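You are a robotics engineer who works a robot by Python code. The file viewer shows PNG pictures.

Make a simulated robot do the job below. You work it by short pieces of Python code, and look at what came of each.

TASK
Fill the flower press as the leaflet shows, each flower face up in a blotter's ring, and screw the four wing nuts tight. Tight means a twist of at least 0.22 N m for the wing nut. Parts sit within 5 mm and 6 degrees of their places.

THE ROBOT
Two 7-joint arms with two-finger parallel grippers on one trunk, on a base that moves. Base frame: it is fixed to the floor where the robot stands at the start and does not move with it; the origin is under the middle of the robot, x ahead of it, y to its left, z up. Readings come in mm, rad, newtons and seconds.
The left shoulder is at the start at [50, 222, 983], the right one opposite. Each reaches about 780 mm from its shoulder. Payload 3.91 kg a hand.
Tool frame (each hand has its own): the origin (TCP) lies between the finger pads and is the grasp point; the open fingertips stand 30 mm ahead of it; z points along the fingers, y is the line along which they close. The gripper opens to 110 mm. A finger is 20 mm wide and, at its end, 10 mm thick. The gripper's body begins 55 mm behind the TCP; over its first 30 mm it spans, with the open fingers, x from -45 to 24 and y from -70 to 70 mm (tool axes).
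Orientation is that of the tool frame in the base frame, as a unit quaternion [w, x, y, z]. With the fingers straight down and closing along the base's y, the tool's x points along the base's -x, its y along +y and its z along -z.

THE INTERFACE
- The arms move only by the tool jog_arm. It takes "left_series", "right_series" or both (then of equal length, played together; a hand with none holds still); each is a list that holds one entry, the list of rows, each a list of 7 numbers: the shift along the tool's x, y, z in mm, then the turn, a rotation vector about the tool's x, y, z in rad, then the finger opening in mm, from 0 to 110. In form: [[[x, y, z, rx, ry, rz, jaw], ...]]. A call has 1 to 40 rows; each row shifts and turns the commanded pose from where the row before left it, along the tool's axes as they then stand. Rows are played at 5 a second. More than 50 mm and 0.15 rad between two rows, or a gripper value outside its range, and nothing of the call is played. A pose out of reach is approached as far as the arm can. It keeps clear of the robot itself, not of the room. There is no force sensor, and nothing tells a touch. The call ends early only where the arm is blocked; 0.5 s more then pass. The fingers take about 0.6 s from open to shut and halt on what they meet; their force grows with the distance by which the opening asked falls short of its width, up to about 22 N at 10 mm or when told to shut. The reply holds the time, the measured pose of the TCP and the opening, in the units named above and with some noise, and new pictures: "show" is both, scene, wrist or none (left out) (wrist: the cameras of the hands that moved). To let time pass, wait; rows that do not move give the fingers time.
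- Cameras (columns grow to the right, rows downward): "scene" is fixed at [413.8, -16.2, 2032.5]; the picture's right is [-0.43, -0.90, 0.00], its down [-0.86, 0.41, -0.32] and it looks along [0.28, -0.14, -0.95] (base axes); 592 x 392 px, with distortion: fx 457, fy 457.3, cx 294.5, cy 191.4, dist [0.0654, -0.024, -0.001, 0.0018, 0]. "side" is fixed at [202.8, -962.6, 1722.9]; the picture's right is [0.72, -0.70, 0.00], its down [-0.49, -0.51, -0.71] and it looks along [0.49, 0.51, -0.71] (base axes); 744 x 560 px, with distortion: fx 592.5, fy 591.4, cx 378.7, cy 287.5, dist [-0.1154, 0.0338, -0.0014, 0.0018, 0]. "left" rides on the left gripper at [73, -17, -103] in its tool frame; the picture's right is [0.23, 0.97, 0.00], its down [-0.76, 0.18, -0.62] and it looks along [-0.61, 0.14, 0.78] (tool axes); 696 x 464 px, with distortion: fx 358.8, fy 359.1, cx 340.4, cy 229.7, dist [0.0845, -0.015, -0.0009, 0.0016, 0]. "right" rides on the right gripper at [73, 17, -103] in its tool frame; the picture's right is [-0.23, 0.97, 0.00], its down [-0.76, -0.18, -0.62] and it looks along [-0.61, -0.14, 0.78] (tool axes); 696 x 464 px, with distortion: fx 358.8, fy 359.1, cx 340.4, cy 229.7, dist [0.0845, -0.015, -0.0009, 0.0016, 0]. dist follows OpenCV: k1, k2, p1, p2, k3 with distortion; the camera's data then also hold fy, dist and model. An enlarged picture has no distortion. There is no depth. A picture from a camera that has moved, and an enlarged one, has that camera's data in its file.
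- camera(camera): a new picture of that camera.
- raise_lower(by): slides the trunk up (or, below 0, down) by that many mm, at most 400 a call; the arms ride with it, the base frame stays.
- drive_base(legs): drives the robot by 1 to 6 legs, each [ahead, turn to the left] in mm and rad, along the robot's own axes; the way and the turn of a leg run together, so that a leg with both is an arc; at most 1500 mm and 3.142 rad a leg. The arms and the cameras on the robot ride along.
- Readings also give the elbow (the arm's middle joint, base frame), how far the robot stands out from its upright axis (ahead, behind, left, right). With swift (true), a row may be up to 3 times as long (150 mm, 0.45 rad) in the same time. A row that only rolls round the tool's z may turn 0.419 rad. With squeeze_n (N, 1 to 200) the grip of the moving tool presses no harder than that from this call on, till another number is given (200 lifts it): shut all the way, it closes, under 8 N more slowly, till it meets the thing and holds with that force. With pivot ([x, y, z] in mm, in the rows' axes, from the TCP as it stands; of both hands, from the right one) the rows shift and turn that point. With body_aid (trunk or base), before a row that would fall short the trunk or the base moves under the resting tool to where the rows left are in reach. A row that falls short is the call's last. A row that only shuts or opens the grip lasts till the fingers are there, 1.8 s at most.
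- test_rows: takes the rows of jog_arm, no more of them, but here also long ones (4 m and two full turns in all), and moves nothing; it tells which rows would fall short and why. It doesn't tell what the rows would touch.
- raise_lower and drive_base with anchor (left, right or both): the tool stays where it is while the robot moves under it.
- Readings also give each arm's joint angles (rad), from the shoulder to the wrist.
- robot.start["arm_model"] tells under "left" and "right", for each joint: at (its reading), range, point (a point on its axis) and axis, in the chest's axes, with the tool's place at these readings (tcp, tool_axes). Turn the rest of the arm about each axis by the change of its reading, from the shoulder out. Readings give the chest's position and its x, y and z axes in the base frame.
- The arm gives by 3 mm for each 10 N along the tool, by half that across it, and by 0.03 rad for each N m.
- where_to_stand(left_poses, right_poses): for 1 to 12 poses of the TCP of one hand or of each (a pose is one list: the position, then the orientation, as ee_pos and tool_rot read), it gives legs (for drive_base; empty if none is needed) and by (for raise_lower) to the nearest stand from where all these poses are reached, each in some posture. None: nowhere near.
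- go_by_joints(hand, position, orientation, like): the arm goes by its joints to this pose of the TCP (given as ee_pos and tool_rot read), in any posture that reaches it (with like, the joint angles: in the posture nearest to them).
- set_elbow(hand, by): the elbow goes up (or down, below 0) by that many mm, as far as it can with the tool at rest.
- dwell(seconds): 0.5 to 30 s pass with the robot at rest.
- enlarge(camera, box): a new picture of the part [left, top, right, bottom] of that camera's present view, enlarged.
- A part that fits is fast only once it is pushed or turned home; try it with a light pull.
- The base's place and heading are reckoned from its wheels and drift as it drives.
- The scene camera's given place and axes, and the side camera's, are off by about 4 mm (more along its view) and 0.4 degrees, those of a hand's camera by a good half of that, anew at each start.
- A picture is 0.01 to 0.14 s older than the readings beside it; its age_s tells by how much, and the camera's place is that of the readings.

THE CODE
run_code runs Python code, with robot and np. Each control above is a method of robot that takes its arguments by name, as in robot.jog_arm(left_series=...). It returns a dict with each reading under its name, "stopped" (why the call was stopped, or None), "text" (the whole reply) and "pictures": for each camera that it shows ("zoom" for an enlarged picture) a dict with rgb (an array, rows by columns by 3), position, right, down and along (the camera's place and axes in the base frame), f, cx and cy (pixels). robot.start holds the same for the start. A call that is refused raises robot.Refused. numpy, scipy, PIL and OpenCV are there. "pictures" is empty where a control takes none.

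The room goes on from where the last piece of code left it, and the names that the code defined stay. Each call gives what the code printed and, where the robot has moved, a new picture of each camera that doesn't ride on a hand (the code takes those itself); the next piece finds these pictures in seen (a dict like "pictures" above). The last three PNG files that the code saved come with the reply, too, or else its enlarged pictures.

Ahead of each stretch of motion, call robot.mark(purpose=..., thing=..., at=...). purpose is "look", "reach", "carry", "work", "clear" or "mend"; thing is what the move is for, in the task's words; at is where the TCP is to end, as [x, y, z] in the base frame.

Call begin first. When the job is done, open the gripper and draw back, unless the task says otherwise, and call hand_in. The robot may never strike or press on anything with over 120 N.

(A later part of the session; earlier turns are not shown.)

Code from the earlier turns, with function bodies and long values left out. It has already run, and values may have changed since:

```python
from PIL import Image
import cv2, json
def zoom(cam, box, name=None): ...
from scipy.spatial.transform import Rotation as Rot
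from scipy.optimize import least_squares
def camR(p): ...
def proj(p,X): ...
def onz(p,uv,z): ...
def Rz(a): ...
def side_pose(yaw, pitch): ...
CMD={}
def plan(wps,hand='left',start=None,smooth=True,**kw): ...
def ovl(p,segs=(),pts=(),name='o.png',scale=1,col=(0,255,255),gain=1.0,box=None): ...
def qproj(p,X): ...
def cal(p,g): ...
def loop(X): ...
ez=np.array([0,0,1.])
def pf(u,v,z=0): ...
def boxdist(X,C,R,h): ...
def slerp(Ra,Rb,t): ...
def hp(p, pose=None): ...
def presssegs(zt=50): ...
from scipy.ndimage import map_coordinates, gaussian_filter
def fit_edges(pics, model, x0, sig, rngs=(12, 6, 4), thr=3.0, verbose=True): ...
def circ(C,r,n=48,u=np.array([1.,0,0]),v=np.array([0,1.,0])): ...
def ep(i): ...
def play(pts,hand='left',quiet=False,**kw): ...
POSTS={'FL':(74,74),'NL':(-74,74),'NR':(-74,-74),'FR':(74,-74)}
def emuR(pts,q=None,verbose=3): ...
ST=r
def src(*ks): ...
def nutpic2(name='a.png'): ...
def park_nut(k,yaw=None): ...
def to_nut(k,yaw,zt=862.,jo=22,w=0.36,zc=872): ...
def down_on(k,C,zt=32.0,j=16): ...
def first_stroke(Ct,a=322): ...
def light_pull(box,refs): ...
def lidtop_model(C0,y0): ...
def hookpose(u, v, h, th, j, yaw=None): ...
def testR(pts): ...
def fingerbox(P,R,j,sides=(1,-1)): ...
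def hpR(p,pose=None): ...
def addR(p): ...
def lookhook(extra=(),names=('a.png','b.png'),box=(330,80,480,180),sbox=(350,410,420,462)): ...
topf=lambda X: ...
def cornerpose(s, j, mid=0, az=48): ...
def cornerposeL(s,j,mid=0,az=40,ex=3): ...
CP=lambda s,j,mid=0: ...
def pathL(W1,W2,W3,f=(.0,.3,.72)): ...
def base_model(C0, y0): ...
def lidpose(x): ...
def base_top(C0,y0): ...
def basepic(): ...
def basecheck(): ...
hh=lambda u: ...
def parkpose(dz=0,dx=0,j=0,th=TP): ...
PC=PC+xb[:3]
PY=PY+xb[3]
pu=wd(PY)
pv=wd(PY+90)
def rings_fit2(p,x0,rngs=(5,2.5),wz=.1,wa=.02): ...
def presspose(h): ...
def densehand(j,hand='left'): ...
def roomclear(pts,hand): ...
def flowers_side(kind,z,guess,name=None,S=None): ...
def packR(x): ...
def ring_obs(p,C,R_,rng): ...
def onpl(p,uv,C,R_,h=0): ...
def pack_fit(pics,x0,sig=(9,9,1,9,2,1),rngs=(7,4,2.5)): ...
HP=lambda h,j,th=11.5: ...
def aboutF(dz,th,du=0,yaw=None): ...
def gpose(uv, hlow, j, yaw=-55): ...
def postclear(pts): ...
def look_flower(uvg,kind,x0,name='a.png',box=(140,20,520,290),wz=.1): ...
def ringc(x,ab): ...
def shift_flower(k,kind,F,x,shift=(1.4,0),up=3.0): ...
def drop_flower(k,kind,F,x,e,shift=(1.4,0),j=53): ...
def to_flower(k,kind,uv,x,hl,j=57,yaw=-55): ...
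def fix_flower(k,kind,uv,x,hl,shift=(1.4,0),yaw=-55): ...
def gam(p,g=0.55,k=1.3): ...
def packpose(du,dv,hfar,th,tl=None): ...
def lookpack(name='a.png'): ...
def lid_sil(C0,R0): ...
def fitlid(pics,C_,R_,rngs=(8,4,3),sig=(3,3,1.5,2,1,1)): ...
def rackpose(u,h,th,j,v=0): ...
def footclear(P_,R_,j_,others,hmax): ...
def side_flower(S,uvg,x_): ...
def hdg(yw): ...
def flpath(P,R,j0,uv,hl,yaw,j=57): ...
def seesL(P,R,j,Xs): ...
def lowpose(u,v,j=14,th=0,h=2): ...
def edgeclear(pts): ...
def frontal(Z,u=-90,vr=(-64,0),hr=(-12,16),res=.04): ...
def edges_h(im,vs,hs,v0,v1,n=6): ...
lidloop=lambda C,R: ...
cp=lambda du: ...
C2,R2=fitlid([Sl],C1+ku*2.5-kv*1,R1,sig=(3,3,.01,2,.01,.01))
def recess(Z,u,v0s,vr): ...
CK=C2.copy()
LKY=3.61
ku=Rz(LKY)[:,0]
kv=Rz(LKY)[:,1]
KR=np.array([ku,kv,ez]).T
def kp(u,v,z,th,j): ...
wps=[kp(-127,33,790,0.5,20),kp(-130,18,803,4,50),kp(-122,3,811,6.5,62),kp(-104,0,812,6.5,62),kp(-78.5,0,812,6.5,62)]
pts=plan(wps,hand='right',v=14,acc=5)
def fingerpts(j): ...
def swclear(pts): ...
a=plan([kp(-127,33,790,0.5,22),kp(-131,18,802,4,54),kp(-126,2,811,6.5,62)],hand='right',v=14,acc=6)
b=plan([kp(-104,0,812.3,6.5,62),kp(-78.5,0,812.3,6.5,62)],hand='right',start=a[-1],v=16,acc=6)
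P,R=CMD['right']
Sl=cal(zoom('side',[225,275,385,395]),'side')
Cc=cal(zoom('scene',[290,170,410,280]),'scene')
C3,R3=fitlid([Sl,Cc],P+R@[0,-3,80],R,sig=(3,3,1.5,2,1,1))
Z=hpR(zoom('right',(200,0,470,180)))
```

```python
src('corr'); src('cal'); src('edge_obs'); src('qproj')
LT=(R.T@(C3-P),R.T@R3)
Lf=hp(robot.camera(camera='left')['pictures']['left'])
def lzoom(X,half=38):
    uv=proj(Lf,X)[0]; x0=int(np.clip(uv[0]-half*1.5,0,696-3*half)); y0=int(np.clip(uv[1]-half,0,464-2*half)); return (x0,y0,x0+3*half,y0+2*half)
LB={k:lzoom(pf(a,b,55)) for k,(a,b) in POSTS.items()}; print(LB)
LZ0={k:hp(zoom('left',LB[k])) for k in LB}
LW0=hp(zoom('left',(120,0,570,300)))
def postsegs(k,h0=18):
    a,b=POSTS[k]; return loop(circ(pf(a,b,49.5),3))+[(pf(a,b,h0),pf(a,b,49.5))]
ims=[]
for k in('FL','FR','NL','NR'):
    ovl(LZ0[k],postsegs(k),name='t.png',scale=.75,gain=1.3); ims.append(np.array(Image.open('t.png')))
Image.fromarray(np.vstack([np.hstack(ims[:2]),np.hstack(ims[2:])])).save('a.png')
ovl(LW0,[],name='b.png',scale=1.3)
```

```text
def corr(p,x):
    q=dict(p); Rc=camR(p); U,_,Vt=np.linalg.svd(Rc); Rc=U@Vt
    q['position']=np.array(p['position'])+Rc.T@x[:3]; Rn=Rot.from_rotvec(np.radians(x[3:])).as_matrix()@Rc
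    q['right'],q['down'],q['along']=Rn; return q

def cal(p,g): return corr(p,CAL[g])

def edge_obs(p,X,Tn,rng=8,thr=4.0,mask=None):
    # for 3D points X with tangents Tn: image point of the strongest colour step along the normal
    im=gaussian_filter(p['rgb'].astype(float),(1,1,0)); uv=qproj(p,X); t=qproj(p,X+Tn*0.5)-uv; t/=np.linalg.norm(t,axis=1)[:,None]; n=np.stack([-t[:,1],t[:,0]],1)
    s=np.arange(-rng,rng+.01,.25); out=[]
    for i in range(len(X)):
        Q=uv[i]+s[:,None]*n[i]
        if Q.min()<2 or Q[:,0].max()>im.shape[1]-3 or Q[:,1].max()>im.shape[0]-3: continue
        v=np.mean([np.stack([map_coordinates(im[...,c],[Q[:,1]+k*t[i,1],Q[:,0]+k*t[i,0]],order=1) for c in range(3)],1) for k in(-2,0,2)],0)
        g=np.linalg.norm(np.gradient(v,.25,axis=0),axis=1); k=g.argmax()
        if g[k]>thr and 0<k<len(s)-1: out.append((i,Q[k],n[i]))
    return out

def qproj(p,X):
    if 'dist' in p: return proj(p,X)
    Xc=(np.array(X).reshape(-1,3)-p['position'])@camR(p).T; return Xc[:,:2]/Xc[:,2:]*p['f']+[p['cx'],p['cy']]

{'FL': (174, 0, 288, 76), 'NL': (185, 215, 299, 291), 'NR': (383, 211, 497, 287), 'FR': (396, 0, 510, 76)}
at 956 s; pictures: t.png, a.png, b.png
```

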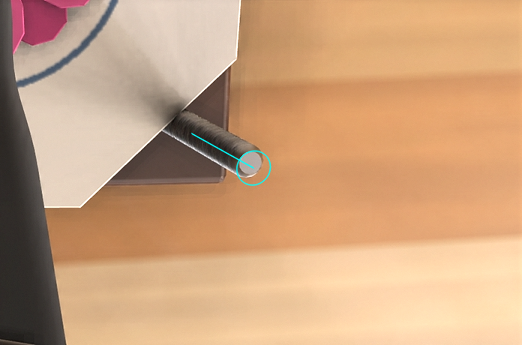

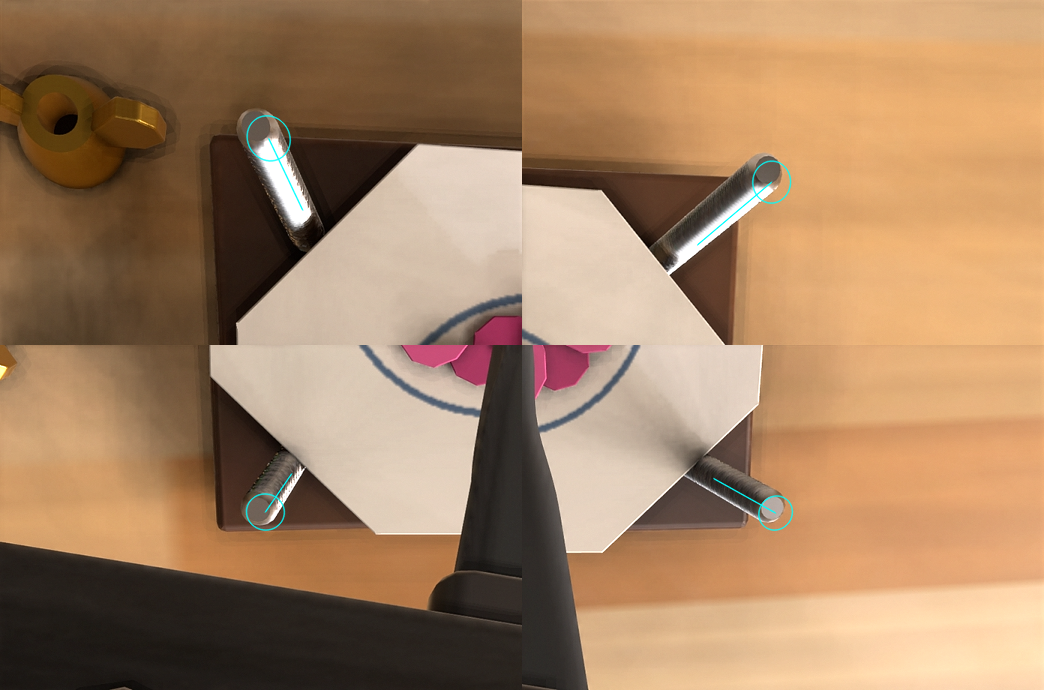

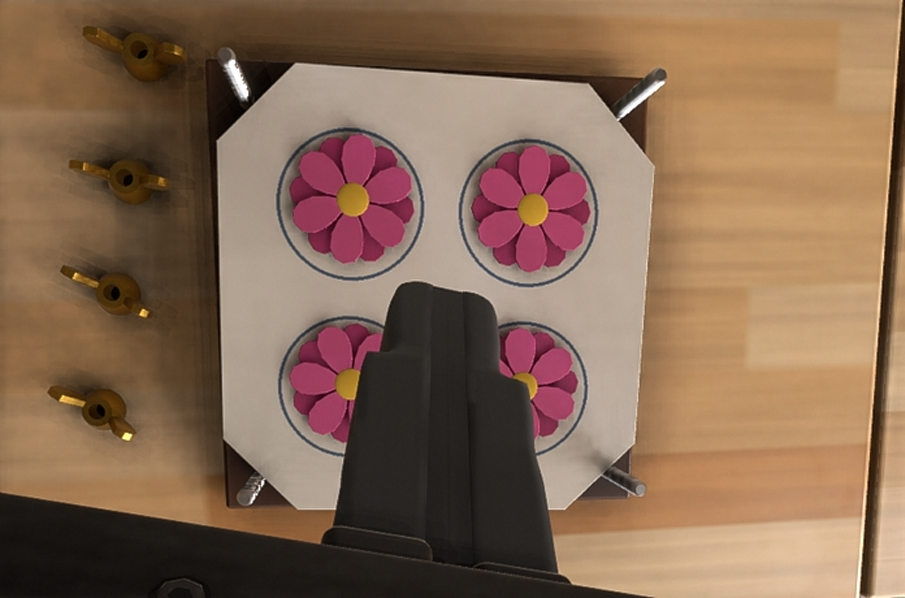

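```python
pick={'FL':(259,128),'FR':(246,170),'NL':(259,165),'NR':(249,162)}
an=np.arange(32)*np.pi/16; CIR=np.stack([np.cos(an),np.sin(an),0*an],1); TAN=np.stack([-np.sin(an),np.cos(an),0*an],1)
TIP={}
for k in pick:
    X0=onz(LZ0[k],(np.array(pick[k])+.5)/.75-.5,PC[2]+49.5)
    x=fit_edges([LZ0[k]],lambda x,p:(X0+[x[0],x[1],0]+CIR*(2+x[2]),TAN),[0,0,0],(1,1,.3),rngs=(4,3),thr=1.5,verbose=False)
    X1=X0+[x[0],x[1],0]; TIP[k]=qproj(LZ0[k],X1)[0]; print(k,x,topf(X1))
def shiftcam(p,y):
    q=dict(p); Rr=Rz(y[3])@Rot.from_rotvec(np.radians([y[4],y[5],0])).as_matrix(); c=pf(0,0,50)
    q['position']=c+Rr@(np.array(p['position'])-c)+y[:3]; q['right'],q['down'],q['along']=camR(p)@Rr.T; return q
f=lambda y:np.concatenate([(qproj(shiftcam(LZ0[k],y),pf(*POSTS[k],49.5))[0]-TIP[k]) for k in TIP]+[y/np.array([5,5,5,2,.25,.25])])
s=least_squares(f,np.zeros(6)); YL=s.x; print(YL,s.fun.round(1))
def lidpose(du,dv,hfar,th,yaw=0,j=0):
    # hfar: lid underside at the far holes; th: lid tilt
    Rl=side_pose(PY+yaw,th); t=np.radians(th); C=pf(74+du,dv,hfar)-Rl@[0,6,74]
    R_=Rl@LT[1].T; return C-R_@LT[0],R_,j
P,R=CMD['right']; H=lidpose(0,0,60,6.8); print(H[0],topf(H[0]))
ptsC=plan([(P+ez*14,R,0),(P+np.array([8,-45,32]),R,0),(H[0]+np.array([-6,120,7]),H[1],0),(H[0]+np.array([0,25,3]),H[1],0),H],hand='right',v=36,acc=8); print(len(ptsC),testR(ptsC))
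def swpts(P_,R_):
    C=P_+R_@LT[0]; Rl=R_@LT[1]; return np.array([C+Rl@[a,12,b] for a in np.linspace(-90,90,19) for b in np.linspace(-90,90,19)])
print([round(float(boxdist(swpts(*p[:2]),PC+[0,0,15],Rz(PY),[78,78,34.5]).min()),1) for p in ptsC]); print([round(float(swpts(*p[:2])[:,2].min()),1) for p in ptsC]); print(edgeclear(ptsC))
dn=[lidpose(0,0,h,6.8) for h in(55,50,45,40,35,30,27)]; print(testR(ptsC+dn),edgeclear(dn)); o=emuR(ptsC+dn,verbose=5)
```

```text
FL [ 0.24  0.49 -0.01] [75.52 75.72 49.5 ]
FR [ 0.08  0.09 -0.01] [ 75.73 -73.32  49.5 ]
NL [-0.21  0.1   0.32] [-73.92  75.04  49.5 ]
NR [-0.06 -0.15 -0.02] [-73.06 -73.36  49.5 ]
[-0.84 -1.11 -1.7  -0.2  -0.36  0.32] [-0.4  0.5  0.   0.4 -0.6 -1.   1.1  0.  -0.2 -0.2 -0.3 -0.1 -1.4  1.3]
[ 607.89 -581.25  840.02] [-80.79  -0.08  81.82]
13 every row is in reach
[132.5, 128.4, 109.3, 81.9, 48.6, 15.3, 10.8, 10.8, 9.7, 8.3, 6.8, 5.1, 4.0]
[790.1, 803.2, 811.3, 814.9, 816.1, 816.9, 817.3, 817.3, 816.2, 814.6, 813.1, 811.4, 810.3]
[11.5, 24.6, 32.8, 36.4, 37.5, 38.3, 38.6, 38.6, 37.5, 35.9, 34.5, 32.7, 31.7]
every row is in reach [26.7, 21.7, 16.7, 11.7, 6.7, 1.7, -1.3]
1 [ 570. -283.  820.] [ 0.58 -0.03 -1.54  1.67 -0.55 -0.54 -0.43] E [ 131. -437.  823.] W [ 382. -295.  841.] 0.0
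6 [ 593. -404.  847.] [ 0.82  0.08 -1.44  1.57 -0.31 -0.37 -0.43] E [ 131. -502.  869.] W [ 405. -412.  868.] 0.0
11 [ 608. -559.  843.] [ 1.    0.13 -1.38  1.16 -0.21  0.06 -0.36] E [ 136. -537.  913.] W [ 419. -563.  864.] 0.0
16 [ 608. -581.  825.] [ 0.98  0.09 -1.34  1.02 -0.22  0.17 -0.39] E [ 143. -530.  908.] W [ 419. -585.  846.] 0.0
20 [ 608. -581.  807.] [ 0.93  0.06 -1.31  0.96 -0.23  0.22 -0.44] E [ 147. -520.  898.] W [ 419. -585.  828.] 0.0
at 958 s; pictures: scene, side
```

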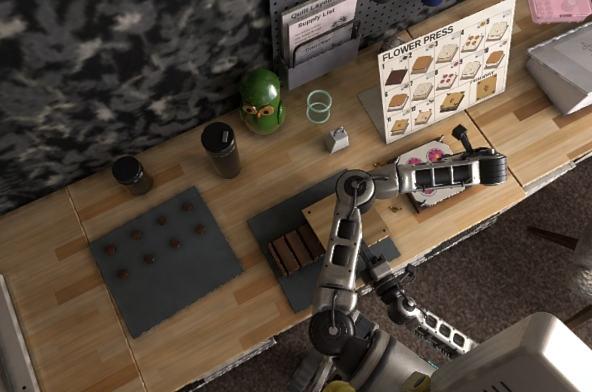

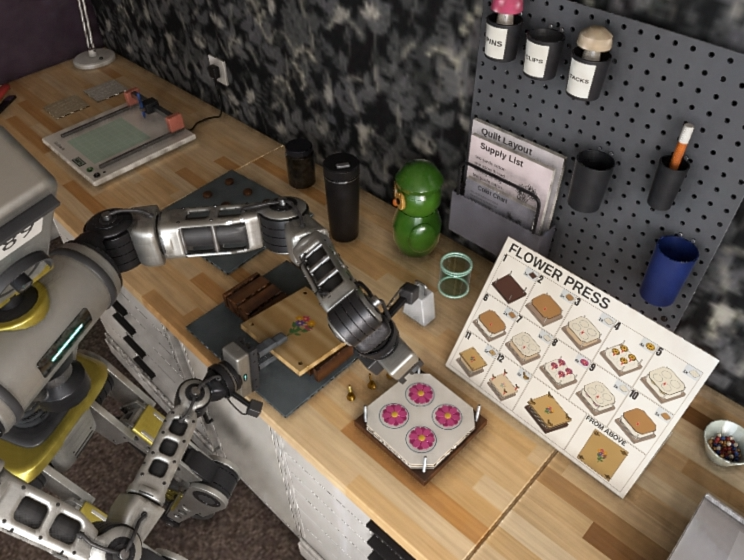

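```python
H=lidpose(0,0,63,6.8)
ptsC=plan([(P+ez*14,R,0),(P+np.array([8,-45,33]),R,0),(H[0]+np.array([-6,120,6]),H[1],0),(H[0]+np.array([0,25,2]),H[1],0),H],hand='right',v=36,acc=8)
def regL(LW):
    # image shift of the left camera since the posts were registered, from the nuts on the counter and the counter's grain
    out=[]
    for (x0,y0,x1,y1) in((20,5,125,360),(560,20,690,420)):
        a=cv2.cvtColor(LW0['rgb'],cv2.COLOR_RGB2GRAY).astype(np.float32); b=cv2.cvtColor(LW['rgb'],cv2.COLOR_RGB2GRAY).astype(np.float32)
        hpf=lambda g:cv2.GaussianBlur(np.log(g+5),(0,0),1)-cv2.GaussianBlur(np.log(g+5),(0,0),5)
        W=np.eye(2,3,dtype=np.float32)
        try: cc,W=cv2.findTransformECC(hpf(a)[y0:y1,x0:x1],hpf(b)[y0:y1,x0:x1],W,cv2.MOTION_TRANSLATION,(3,100,1e-5),None,1); out.append((W[0,2],W[1,2],cc))
        except Exception: out.append((0,0,0))
    return np.array(out)
def lidnow(show=True):
    P,R=CMD['right']; Cg,Rg=P+R@LT[0],R@LT[1]
    LW=shiftcam(hp(zoom('left',(120,0,570,300))),YL); sh=regL(LW); print('left picture shift',sh.round(2).tolist())
    Ls=[shiftcam(hp(zoom('left',LB[k])),YL) for k in LB]
    Cl,Rl=fitlid([LW],Cg,Rg,rngs=(9,5),sig=(3,3,2,2,1,1)); Cl,Rl=fitlid(Ls+[LW],Cl,Rl,rngs=(7,4),sig=(2,2,2,1,1,1))
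    S=cal(zoom('side',[345,340,505,490]),'side'); Cs,Rs=fitlid([S,cal(zoom('scene',[385,120,495,215]),'scene')],Cl,Rl,rngs=(6,4,3),sig=(3,3,1.5,2,1,1))
    for nm,C_,R_ in(('left',Cl,Rl),('fixed',Cs,Rs)):
        print(nm,{k:(topf(C_+R_@[-b,6,a])-[a,b,0]).round(2).tolist() for k,(a,b) in POSTS.items()})
    if show:
        ims=[]
        for k in('FL','FR','NL','NR'):
            a,b=POSTS[k]; Z=Ls[list(LB).index(k)]; hole=loop([Cl+Rl@[-b+4.1*np.cos(t),-6,a+4.1*np.sin(t)] for t in np.arange(24)*np.pi/12])
            ovl(Z,hole+lidloop(Cl,Rl)+loop(circ(pf(a,b,49.5),2)),name='t.png',scale=.75,gain=1.3); ims.append(np.array(Image.open('t.png')))
        Image.fromarray(np.vstack([np.hstack(ims[:2]),np.hstack(ims[2:])])).save('a.png'); ovl(S,lidloop(Cl,Rl)+presssegs(49.5)[:4],name='b.png',scale=1.3)
        Image.fromarray(robot.camera(camera='right')['pictures']['right']['rgb']).save('t.png')
    return Cl,Rl,Cs,Rs
robot.mark(purpose='mend',thing='lid',at=[float(v) for v in lidpose(0,0,27,6.8)[0]])
play(ptsC,hand='right')
Cl,Rl,Cs,Rs=lidnow()
```

```text
t=961.6 P [ 609.5 -581.9  844.4] dP [ 1.61 -0.65  1.38] dR [-0.1   0.46 -0.11] jaw 17.2 q [ 1.04  0.12 -1.41  1.08 -0.18  0.12 -0.35] elb [ 142. -540.  926.] chest z 1071.1
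left picture shift [[-0.21, 0.01, 0.8], [0.05, 0.16, 0.99]]
fit [-0.24  0.72 -3.25  0.07  0.04 -0.06] n [165] med 0.36
lid [ 689.66 -578.97  832.67] yaw 1.1 tilt 6.76 roll -0.06
fit [ 0.17  0.1   0.12  0.   -0.27 -0.11] n [27, 23, 32, 24, 163] med 0.62
lid [ 689.83 -578.87  832.79] yaw 1.1 tilt 7.03 roll -0.17
fit [-0.3  -0.53  0.68 -0.01  0.13  0.22] n [188, 181] med 0.54
lid [ 689.52 -579.4   833.46] yaw 1.09 tilt 6.89 roll 0.05
left {'FL': [-0.23, 0.88, 59.36], 'NL': [0.88, 0.71, 77.46], 'NR': [1.11, 0.71, 77.9], 'FR': [-0.0, 0.88, 59.8]}
fixed {'FL': [-0.45, 0.37, 60.49], 'NL': [0.62, 0.23, 78.26], 'NR': [0.74, 0.23, 78.12], 'FR': [-0.33, 0.37, 60.36]}
at 966 s; pictures: scene, side, a.png, b.png, t.png
```

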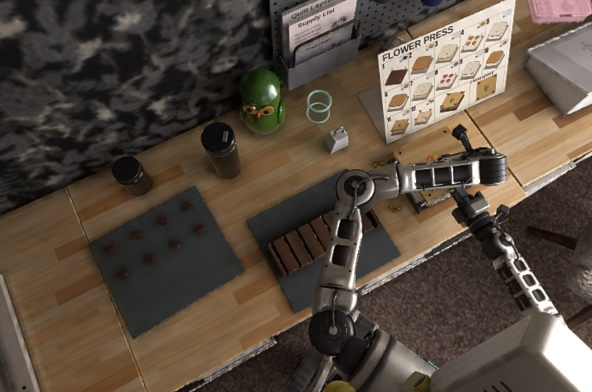

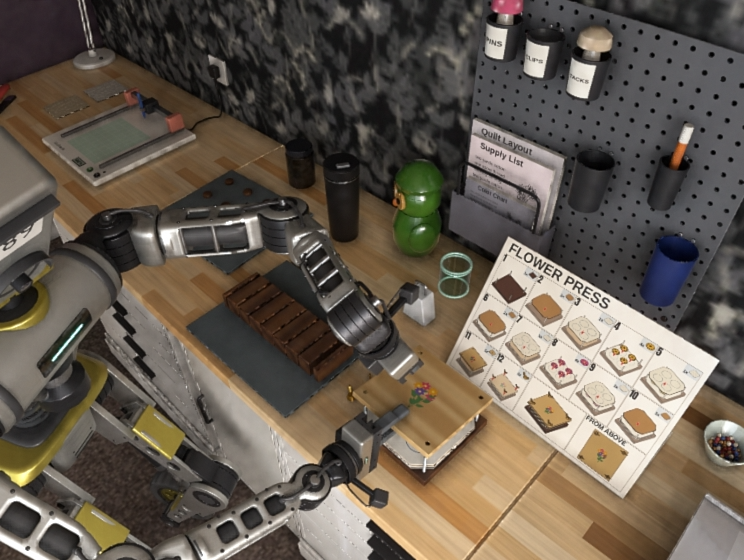

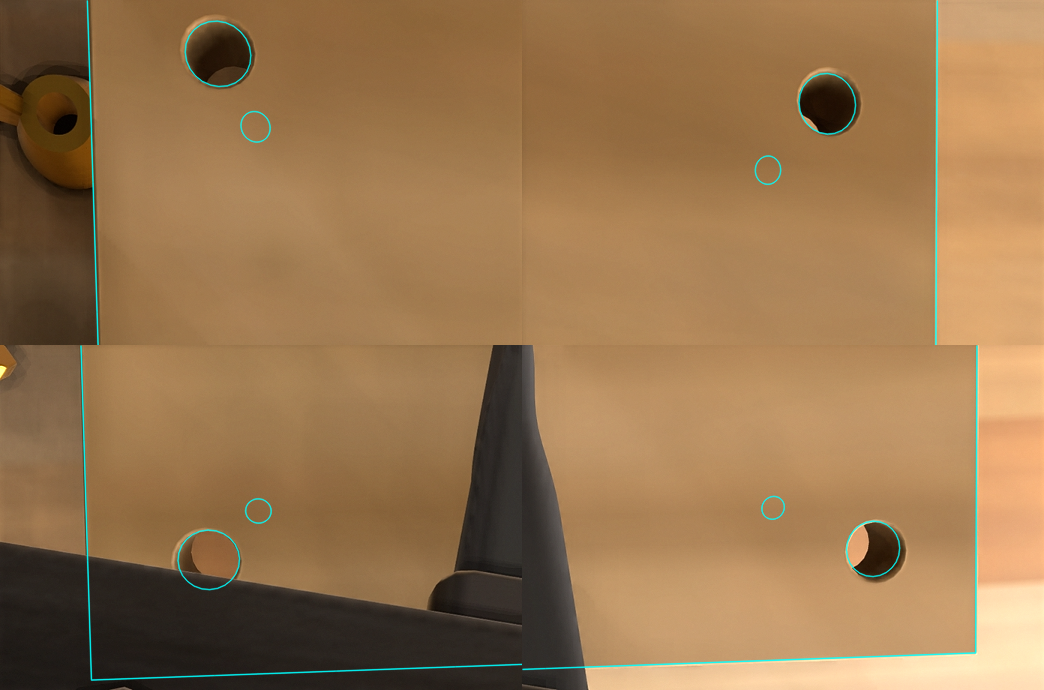

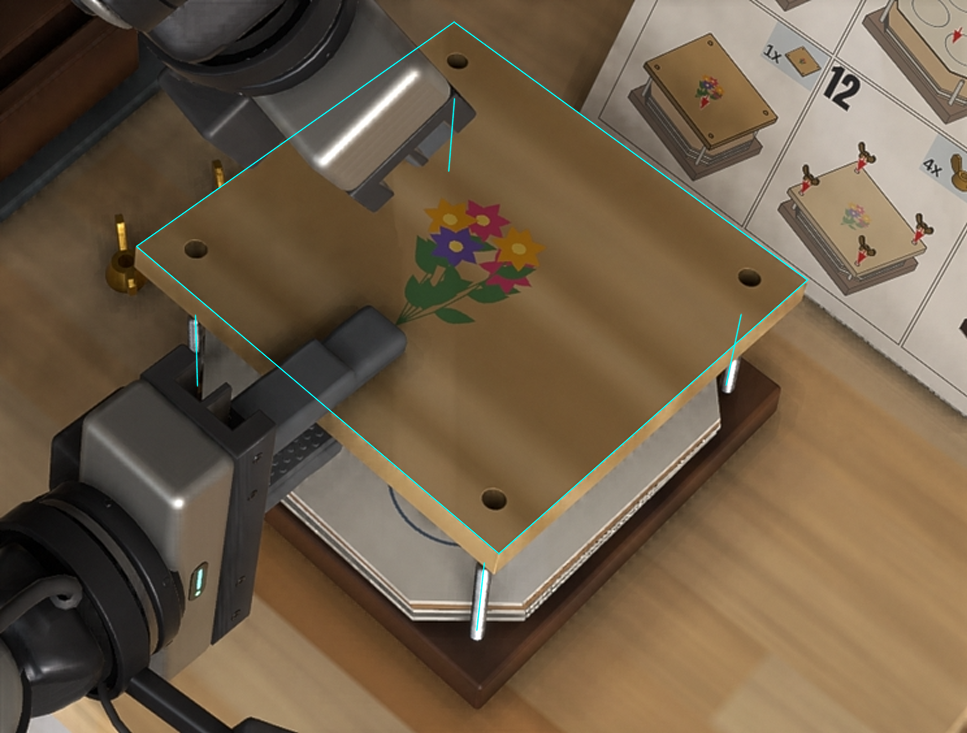

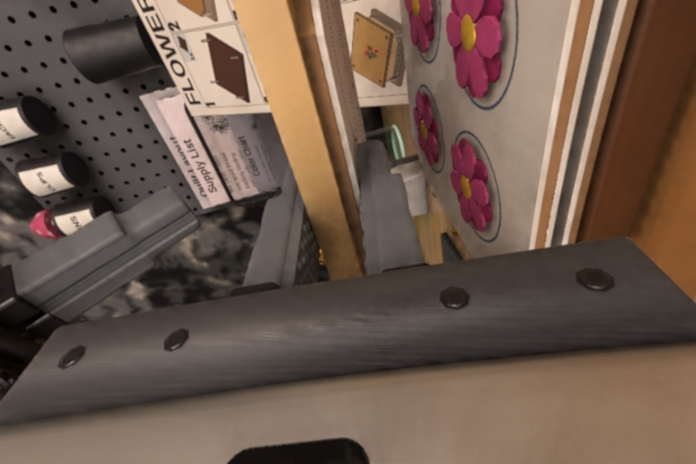

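```python
P,R=CMD['right']; Cm=(Cl+Cs)/2; LT=(R.T@(Cm-P),R.T@slerp(Rl,Rs,.5))
D=-pu*0.35-pv*0.65
pts=[(P+D*min(1,(i+1)/2)-ez*d,R,0) for i,d in enumerate((1.5,4,7,10,13,16,18.5,20))]
play(pts,hand='right')
Cl,Rl,Cs,Rs=lidnow()
```

```text
t=970.1 P [ 608.3 -580.7  824.6] dP [0.74 1.21 1.58] dR [-0.1   0.46 -0.11] jaw 17.2 q [ 0.99  0.09 -1.36  1.02 -0.2   0.16 -0.39] elb [ 140. -531.  912.] chest z 1071.1
left picture shift [[-0.22, 0.0, 0.88], [0.05, 0.28, 1.0]]
fit [-0.57  0.18  0.52  0.01  0.21  0.02] n [184] med 0.41
lid [ 688.77 -579.61  813.64] yaw 1.11 tilt 6.75 roll -0.04
fit [ 0.12  0.16  0.08  0.07 -0.1   0.01] n [25, 23, 33, 34, 186] med 0.53
lid [ 688.89 -579.45  813.72] yaw 1.18 tilt 6.85 roll -0.03
fit [-0.16 -0.59  0.97 -0.1  -0.12  0.08] n [197, 182] med 0.5
lid [ 688.73 -580.05  814.69] yaw 1.08 tilt 6.96 roll 0.05
left {'FL': [-1.21, 0.43, 40.7], 'NL': [-0.15, 0.06, 58.34], 'NR': [0.23, 0.06, 58.42], 'FR': [-0.82, 0.43, 40.78]}
fixed {'FL': [-1.27, -0.28, 41.63], 'NL': [-0.18, -0.39, 59.56], 'NR': [-0.08, -0.39, 59.44], 'FR': [-1.17, -0.28, 41.51]}
at 975 s; pictures: scene, side, a.png, b.png, t.png
```

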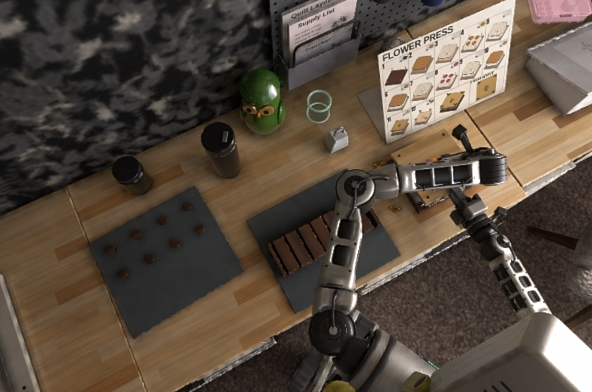

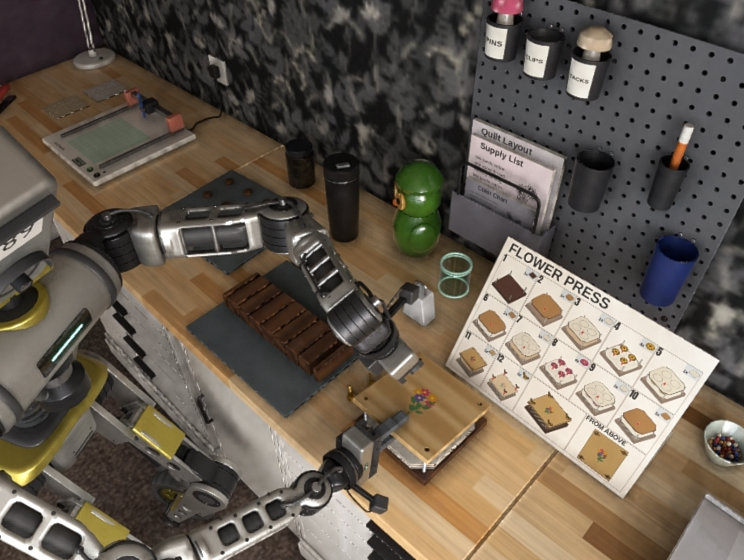

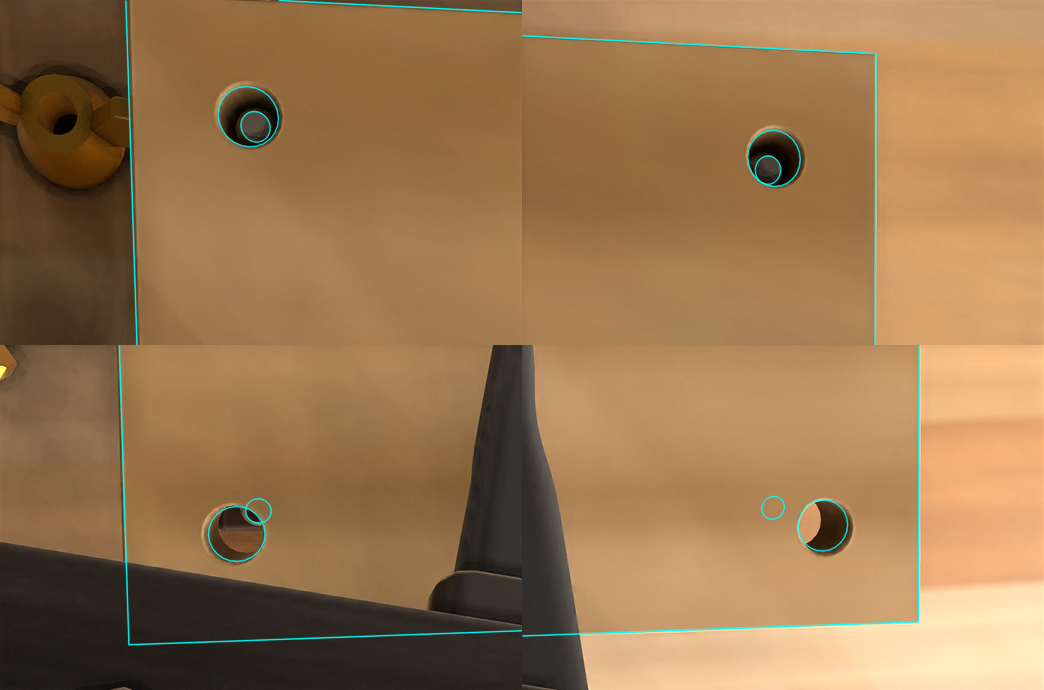

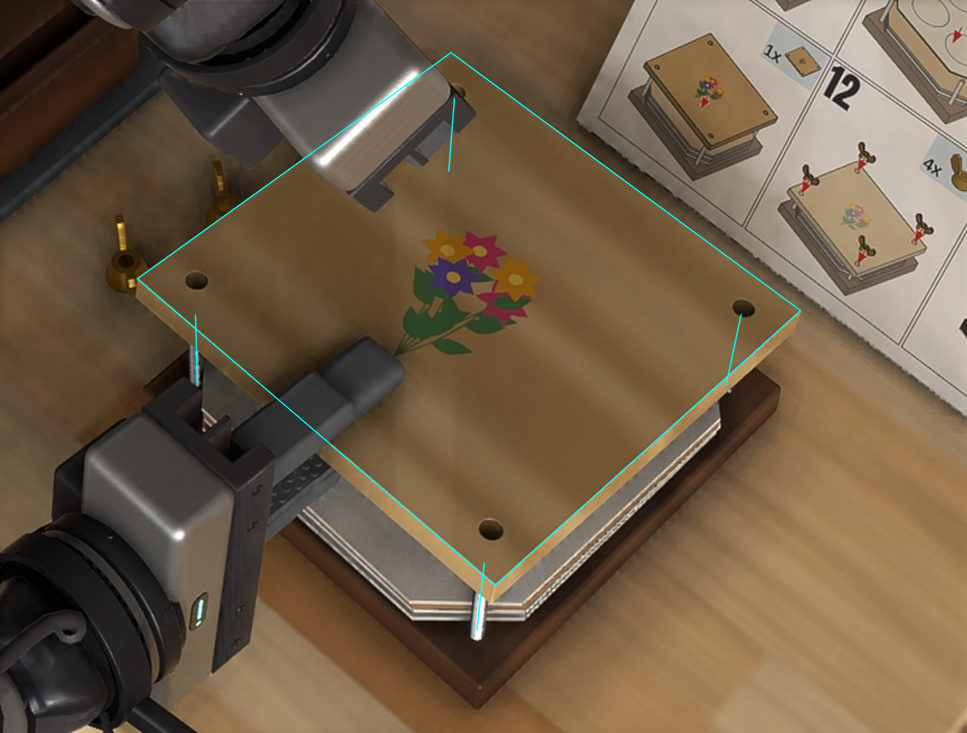

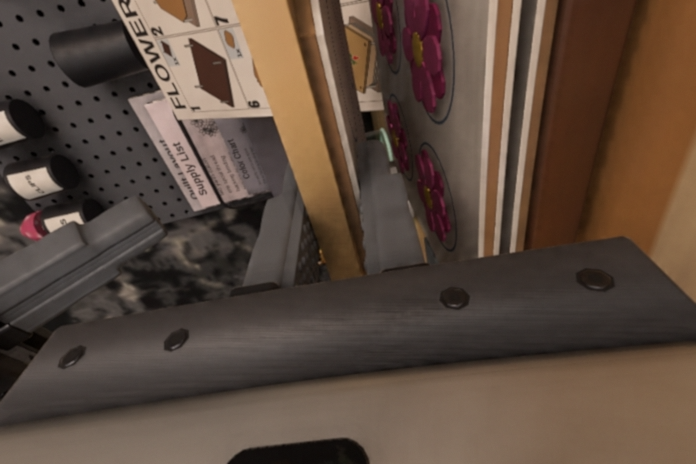

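```python
P,R=CMD['right']
D=pu*0.55-pv*0.1
pts=[(P+D*min(1,(i+1)/3)-ez*d,R,0) for i,d in enumerate((1.2,3.2,5.6,8,10.4,12.6,14.2))]
play(pts,hand='right')
Cl,Rl,Cs,Rs=lidnow()
```

```text
t=978.5 P [ 610.2 -581.6  810.2] dP [2.09 0.4  1.38] dR [-0.2   0.45  0.01] jaw 17.2 q [ 0.96  0.07 -1.33  0.96 -0.22  0.2  -0.43] elb [ 149. -524.  901.] chest z 1071.1
left picture shift [[-0.13, -0.01, 0.89], [0.05, 0.33, 1.0]]
fit [-0.1  -0.06  0.62  0.07 -0.07  0.22] n [191] med 0.41
lid [ 689.79 -579.94  799.54] yaw 1.16 tilt 7.03 roll 0.16
fit [-0.05  0.02 -0.12  0.03  0.13 -0.19] n [21, 32, 31, 34, 197] med 0.55
lid [ 689.74 -579.92  799.42] yaw 1.19 tilt 6.9 roll -0.03
fit [ 0.15 -0.72  0.63 -0.06  0.06  0.29] n [169, 175] med 0.54
lid [ 689.89 -580.64  800.05] yaw 1.13 tilt 6.84 roll 0.26
left {'FL': [-0.38, -0.04, 26.34], 'NL': [0.69, -0.43, 44.11], 'NR': [1.09, -0.43, 44.18], 'FR': [0.02, -0.04, 26.41]}
fixed {'FL': [-0.11, -0.81, 27.42], 'NL': [0.94, -1.04, 45.05], 'NR': [1.09, -1.04, 44.37], 'FR': [0.04, -0.81, 26.74]}
at 983 s; pictures: scene, side, a.png, b.png, t.png
```

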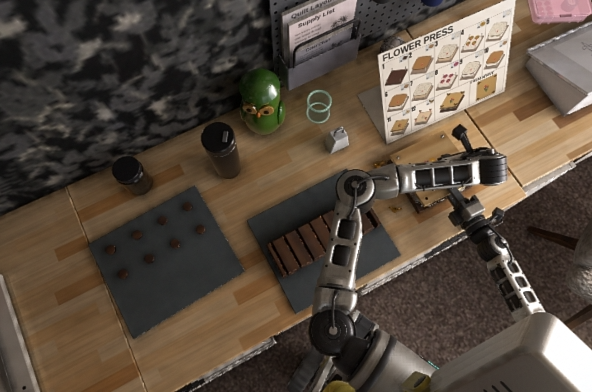

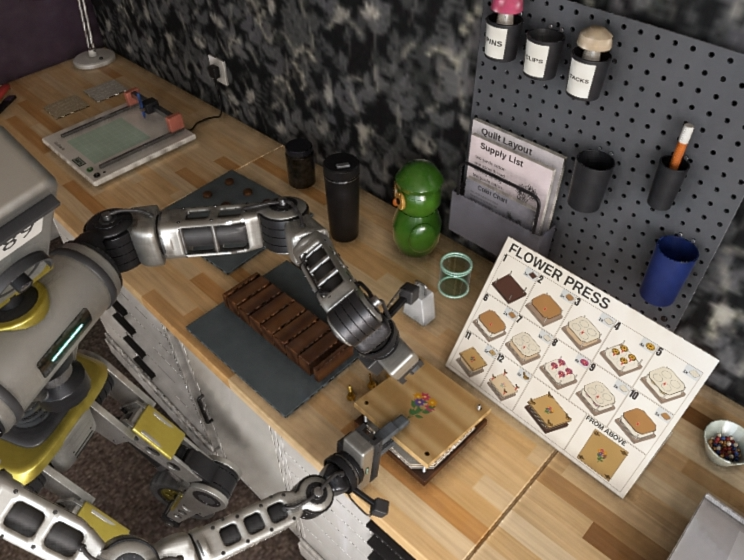

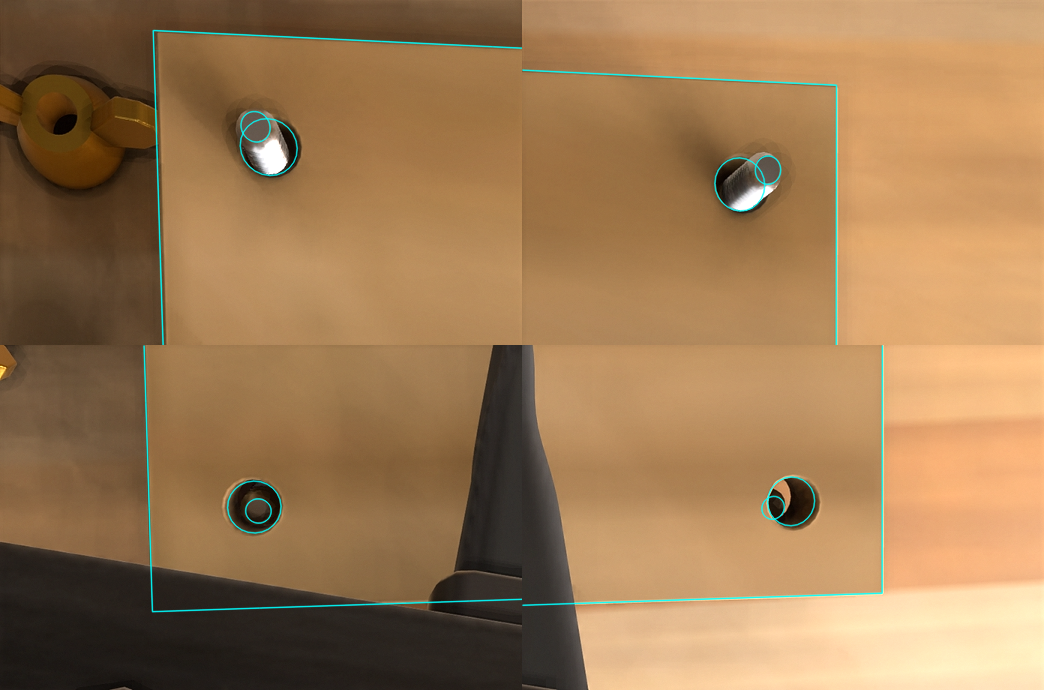

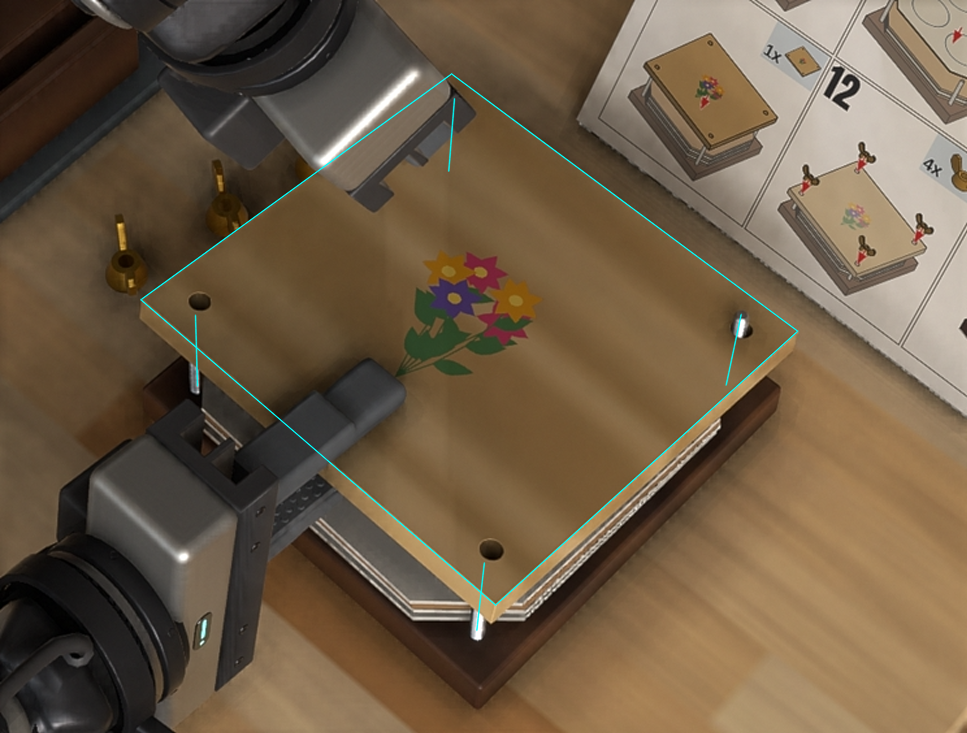

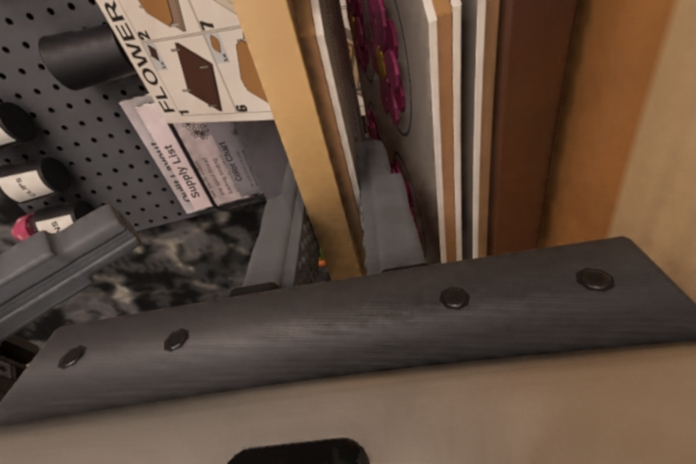

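```python
PRm=Rz(PY)
def frontP(Z,u,vr,hr,res=.04):
    vs=np.arange(*vr,res*2); hs=np.arange(hr[1],hr[0],-res)
    V,H=np.meshgrid(vs,hs); X=PC+u*pu+V[...,None]*pv+H[...,None]*ez
    uv=qproj(Z,X.reshape(-1,3)).reshape(*V.shape,2)
    return np.stack([map_coordinates(Z['rgb'][...,c].astype(float),[uv[...,1],uv[...,0]],order=1) for c in range(3)],-1),vs,hs
Z=hpR(zoom('right',(300,0,600,200))); print(topf(Z['position']))
im,vs,hs=frontP(Z,-88.35,(-66,0),(-4,30))
for v0 in(-50,-35,-20): print(v0,edges_h(im,vs,hs,v0,v0+6,9))
Image.fromarray(np.clip(255*(im/255.)**.6,0,255).astype(np.uint8)[:,::-1]).save('a.png')
P,R=CMD['right']; ovl(Z,fingerbox(P,R,17.3),name='b.png',scale=1.4,gain=1.4)
print('pad tip by CMD',topf(P+R@[0,8.65,30]),'pitch',np.degrees(np.arcsin(-R[2,2])))
```

```text
[-184.63  -74.14   45.38]
-50 [(29.28, 10.9), (26.08, 13.5), (17.96, 15.0), (15.92, 15.5), (12.24, 25.2), (10.16, 38.5), (6.52, 16.7), (4.48, 17.1), (1.4, 25.1)]
-35 [(27.36, 8.5), (23.72, 5.1), (18.12, 14.0), (16.08, 14.5), (12.4, 23.4), (10.32, 33.5), (6.64, 14.1), (4.6, 16.8), (1.48, 23.4)]
-20 [(28.68, 9.8), (18.28, 15.5), (16.28, 12.1), (12.56, 22.2), (10.44, 30.3), (8.8, 5.4), (6.76, 12.9), (4.72, 14.6), (1.56, 23.3)]
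pad tip by CMD [-51.75  -0.75  38.64] pitch 6.478186504853841
at 985 s; pictures: a.png, b.png
```

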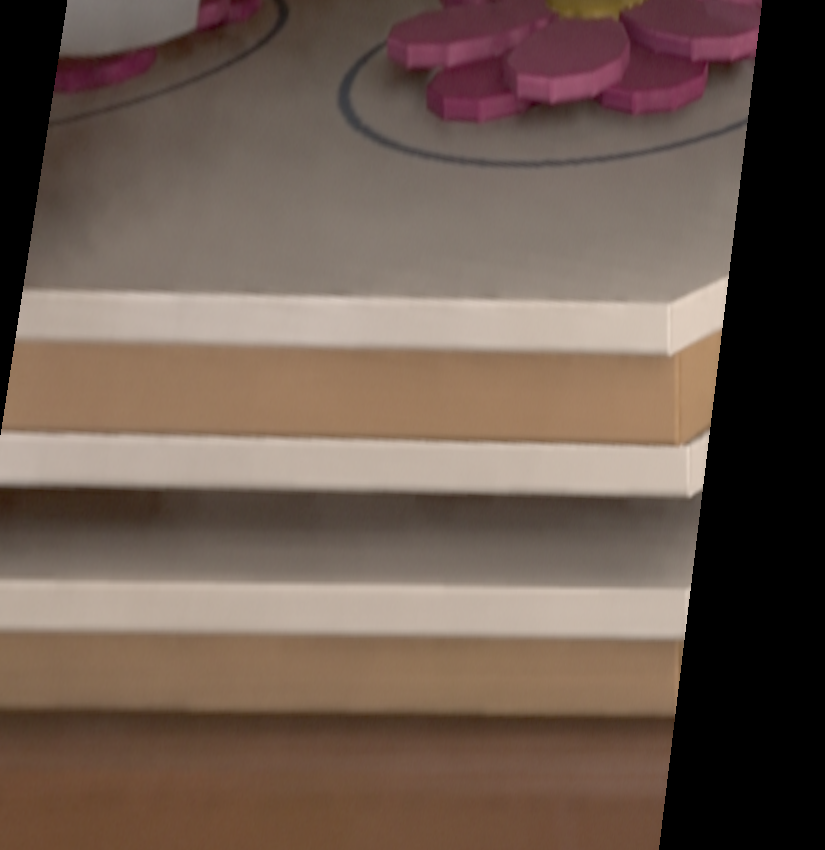

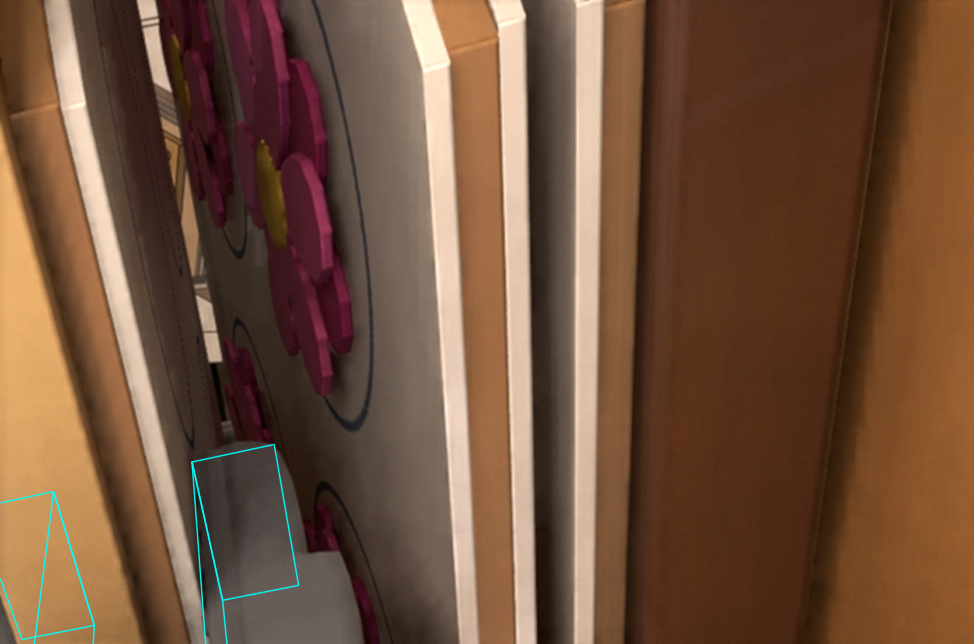

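```python
P,R=CMD['right']; t0=topf(P+R@[0,8.65,30]); yw=np.degrees(np.arctan2(R[1,2],R[0,2])); print(t0,yw)
HP=lambda u,h,th,j:hookpose(u,t0[1],h,th,j,yaw=yw)
A=[HP(t0[0]-.1,38.3,6.5,17.3)[:2]+(14,),HP(t0[0]-.2,37.6,6.6,20),HP(t0[0]-.3,36.4,6.8,23),HP(t0[0]-.4,35.2,7.1,26),HP(t0[0]-.5,34,7.4,29),HP(t0[0]-.6,33.2,7.5,31),HP(t0[0]-1.2,33,7.6,31)]
B=[HP(u,h,th,31) for u,h,th in((-55,32.8,7.9),(-58.5,32.5,8.4),(-62.5,32.1,9),(-66.5,31.7,9.5),(-70.5,31.3,10),(-74.5,30.9,10.7),(-78,30.5,11.3),(-80.5,30.2,11.8))]
for p_ in A+B:
    X=np.array([topf(q) for q in p_[0]+fingerpts(max(p_[2],17.3))@p_[1].T]); m=X[:,0]>-89
    print(topf(p_[0]).round(1),round(p_[2],1),'lowest over pack',round(X[m,2].min()-17.6,1),'rail',round((p_[0]+densehand(p_[2],'right')@p_[1].T)[:,2].min()-740,1))
print(testR(A+B))
robot.mark(purpose='mend',thing='lid',at=[float(v) for v in HP(-97,29.5,12,31)[0]])
play(A+B,hand='right')
Z=hpR(zoom('right',(260,0,560,200))); ovl(Z,fingerbox(*CMD['right'],31),name='b.png',scale=1.4,gain=1.4)
im,vs,hs=frontP(Z,-88.35,(-66,0),(-4,50))
for v0 in(-35,-20): print(v0,edges_h(im,vs,hs,v0,v0+6,14))
```

```text
[-51.75  -0.75  38.64] 1.2039757474077835
[-80.7  -0.8  50.3] 14 lowest over pack 9.6 rail 5.2
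[-80.6  -0.8  51. ] 20 lowest over pack 9.0 rail 6.0
[-80.5  -0.8  51.4] 23 lowest over pack 7.9 rail 6.6
[-80.3  -0.8  51.8] 26 lowest over pack 6.8 rail 7.3
[-80.1  -0.8  52.2] 29 lowest over pack 5.7 rail 8.1
[-80.1  -0.8  52.5] 31 lowest over pack 5.0 rail 8.5
[-80.6  -0.8  52.3] 31 lowest over pack 4.8 rail 8.4
[-82.6  -0.8  52.3] 31 lowest over pack 4.8 rail 8.7
[-85.9  -0.8  52.2] 31 lowest over pack 4.7 rail 9.2
[-89.7  -0.8  52.1] 31 lowest over pack 4.5 rail 9.8
[-93.5  -0.8  51.9] 31 lowest over pack 4.1 rail 10.2
[-97.4  -0.8  51.8] 31 lowest over pack 3.7 rail 10.6
[-101.1   -0.8   51.7] 31 lowest over pack 3.3 rail 11.3
[-104.4   -0.8   51.6] 31 lowest over pack 2.9 rail 11.9
[-106.7   -0.8   51.5] 31 lowest over pack 2.6 rail 12.4
every row is in reach
t=990.6 P [ 582.9 -583.3  811.2] dP [ 0.9  -0.84  1.49] dR [ 0.06 -0.14 -0.11] jaw 30.8 q [ 1.04  0.19 -1.49  1.15 -0.18  0.08 -0.31] elb [ 120. -547.  926.] chest z 1071.1
-35 [(37.92, 17.2), (34.28, 22.8), (32.04, 47.6), (29.12, 22.7), (28.08, 18.5), (26.6, 6.7), (23.88, 7.1), (17.96, 15.4), (15.88, 13.9), (12.24, 19.5), (10.12, 35.1), (6.48, 14.4), (4.44, 13.3), (1.2, 22.8)]
-20 [(49.92, 14.2), (37.92, 16.7), (37.28, 4.5), (34.32, 19.3), (32.04, 48.1), (31.56, 10.6), (18.08, 15.9), (16.0, 12.6), (12.36, 17.9), (10.2, 33.5), (6.52, 12.9), (4.44, 13.3), (1.2, 21.4), (0.36, 4.3)]
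at 991 s; pictures: scene, side, b.png
```

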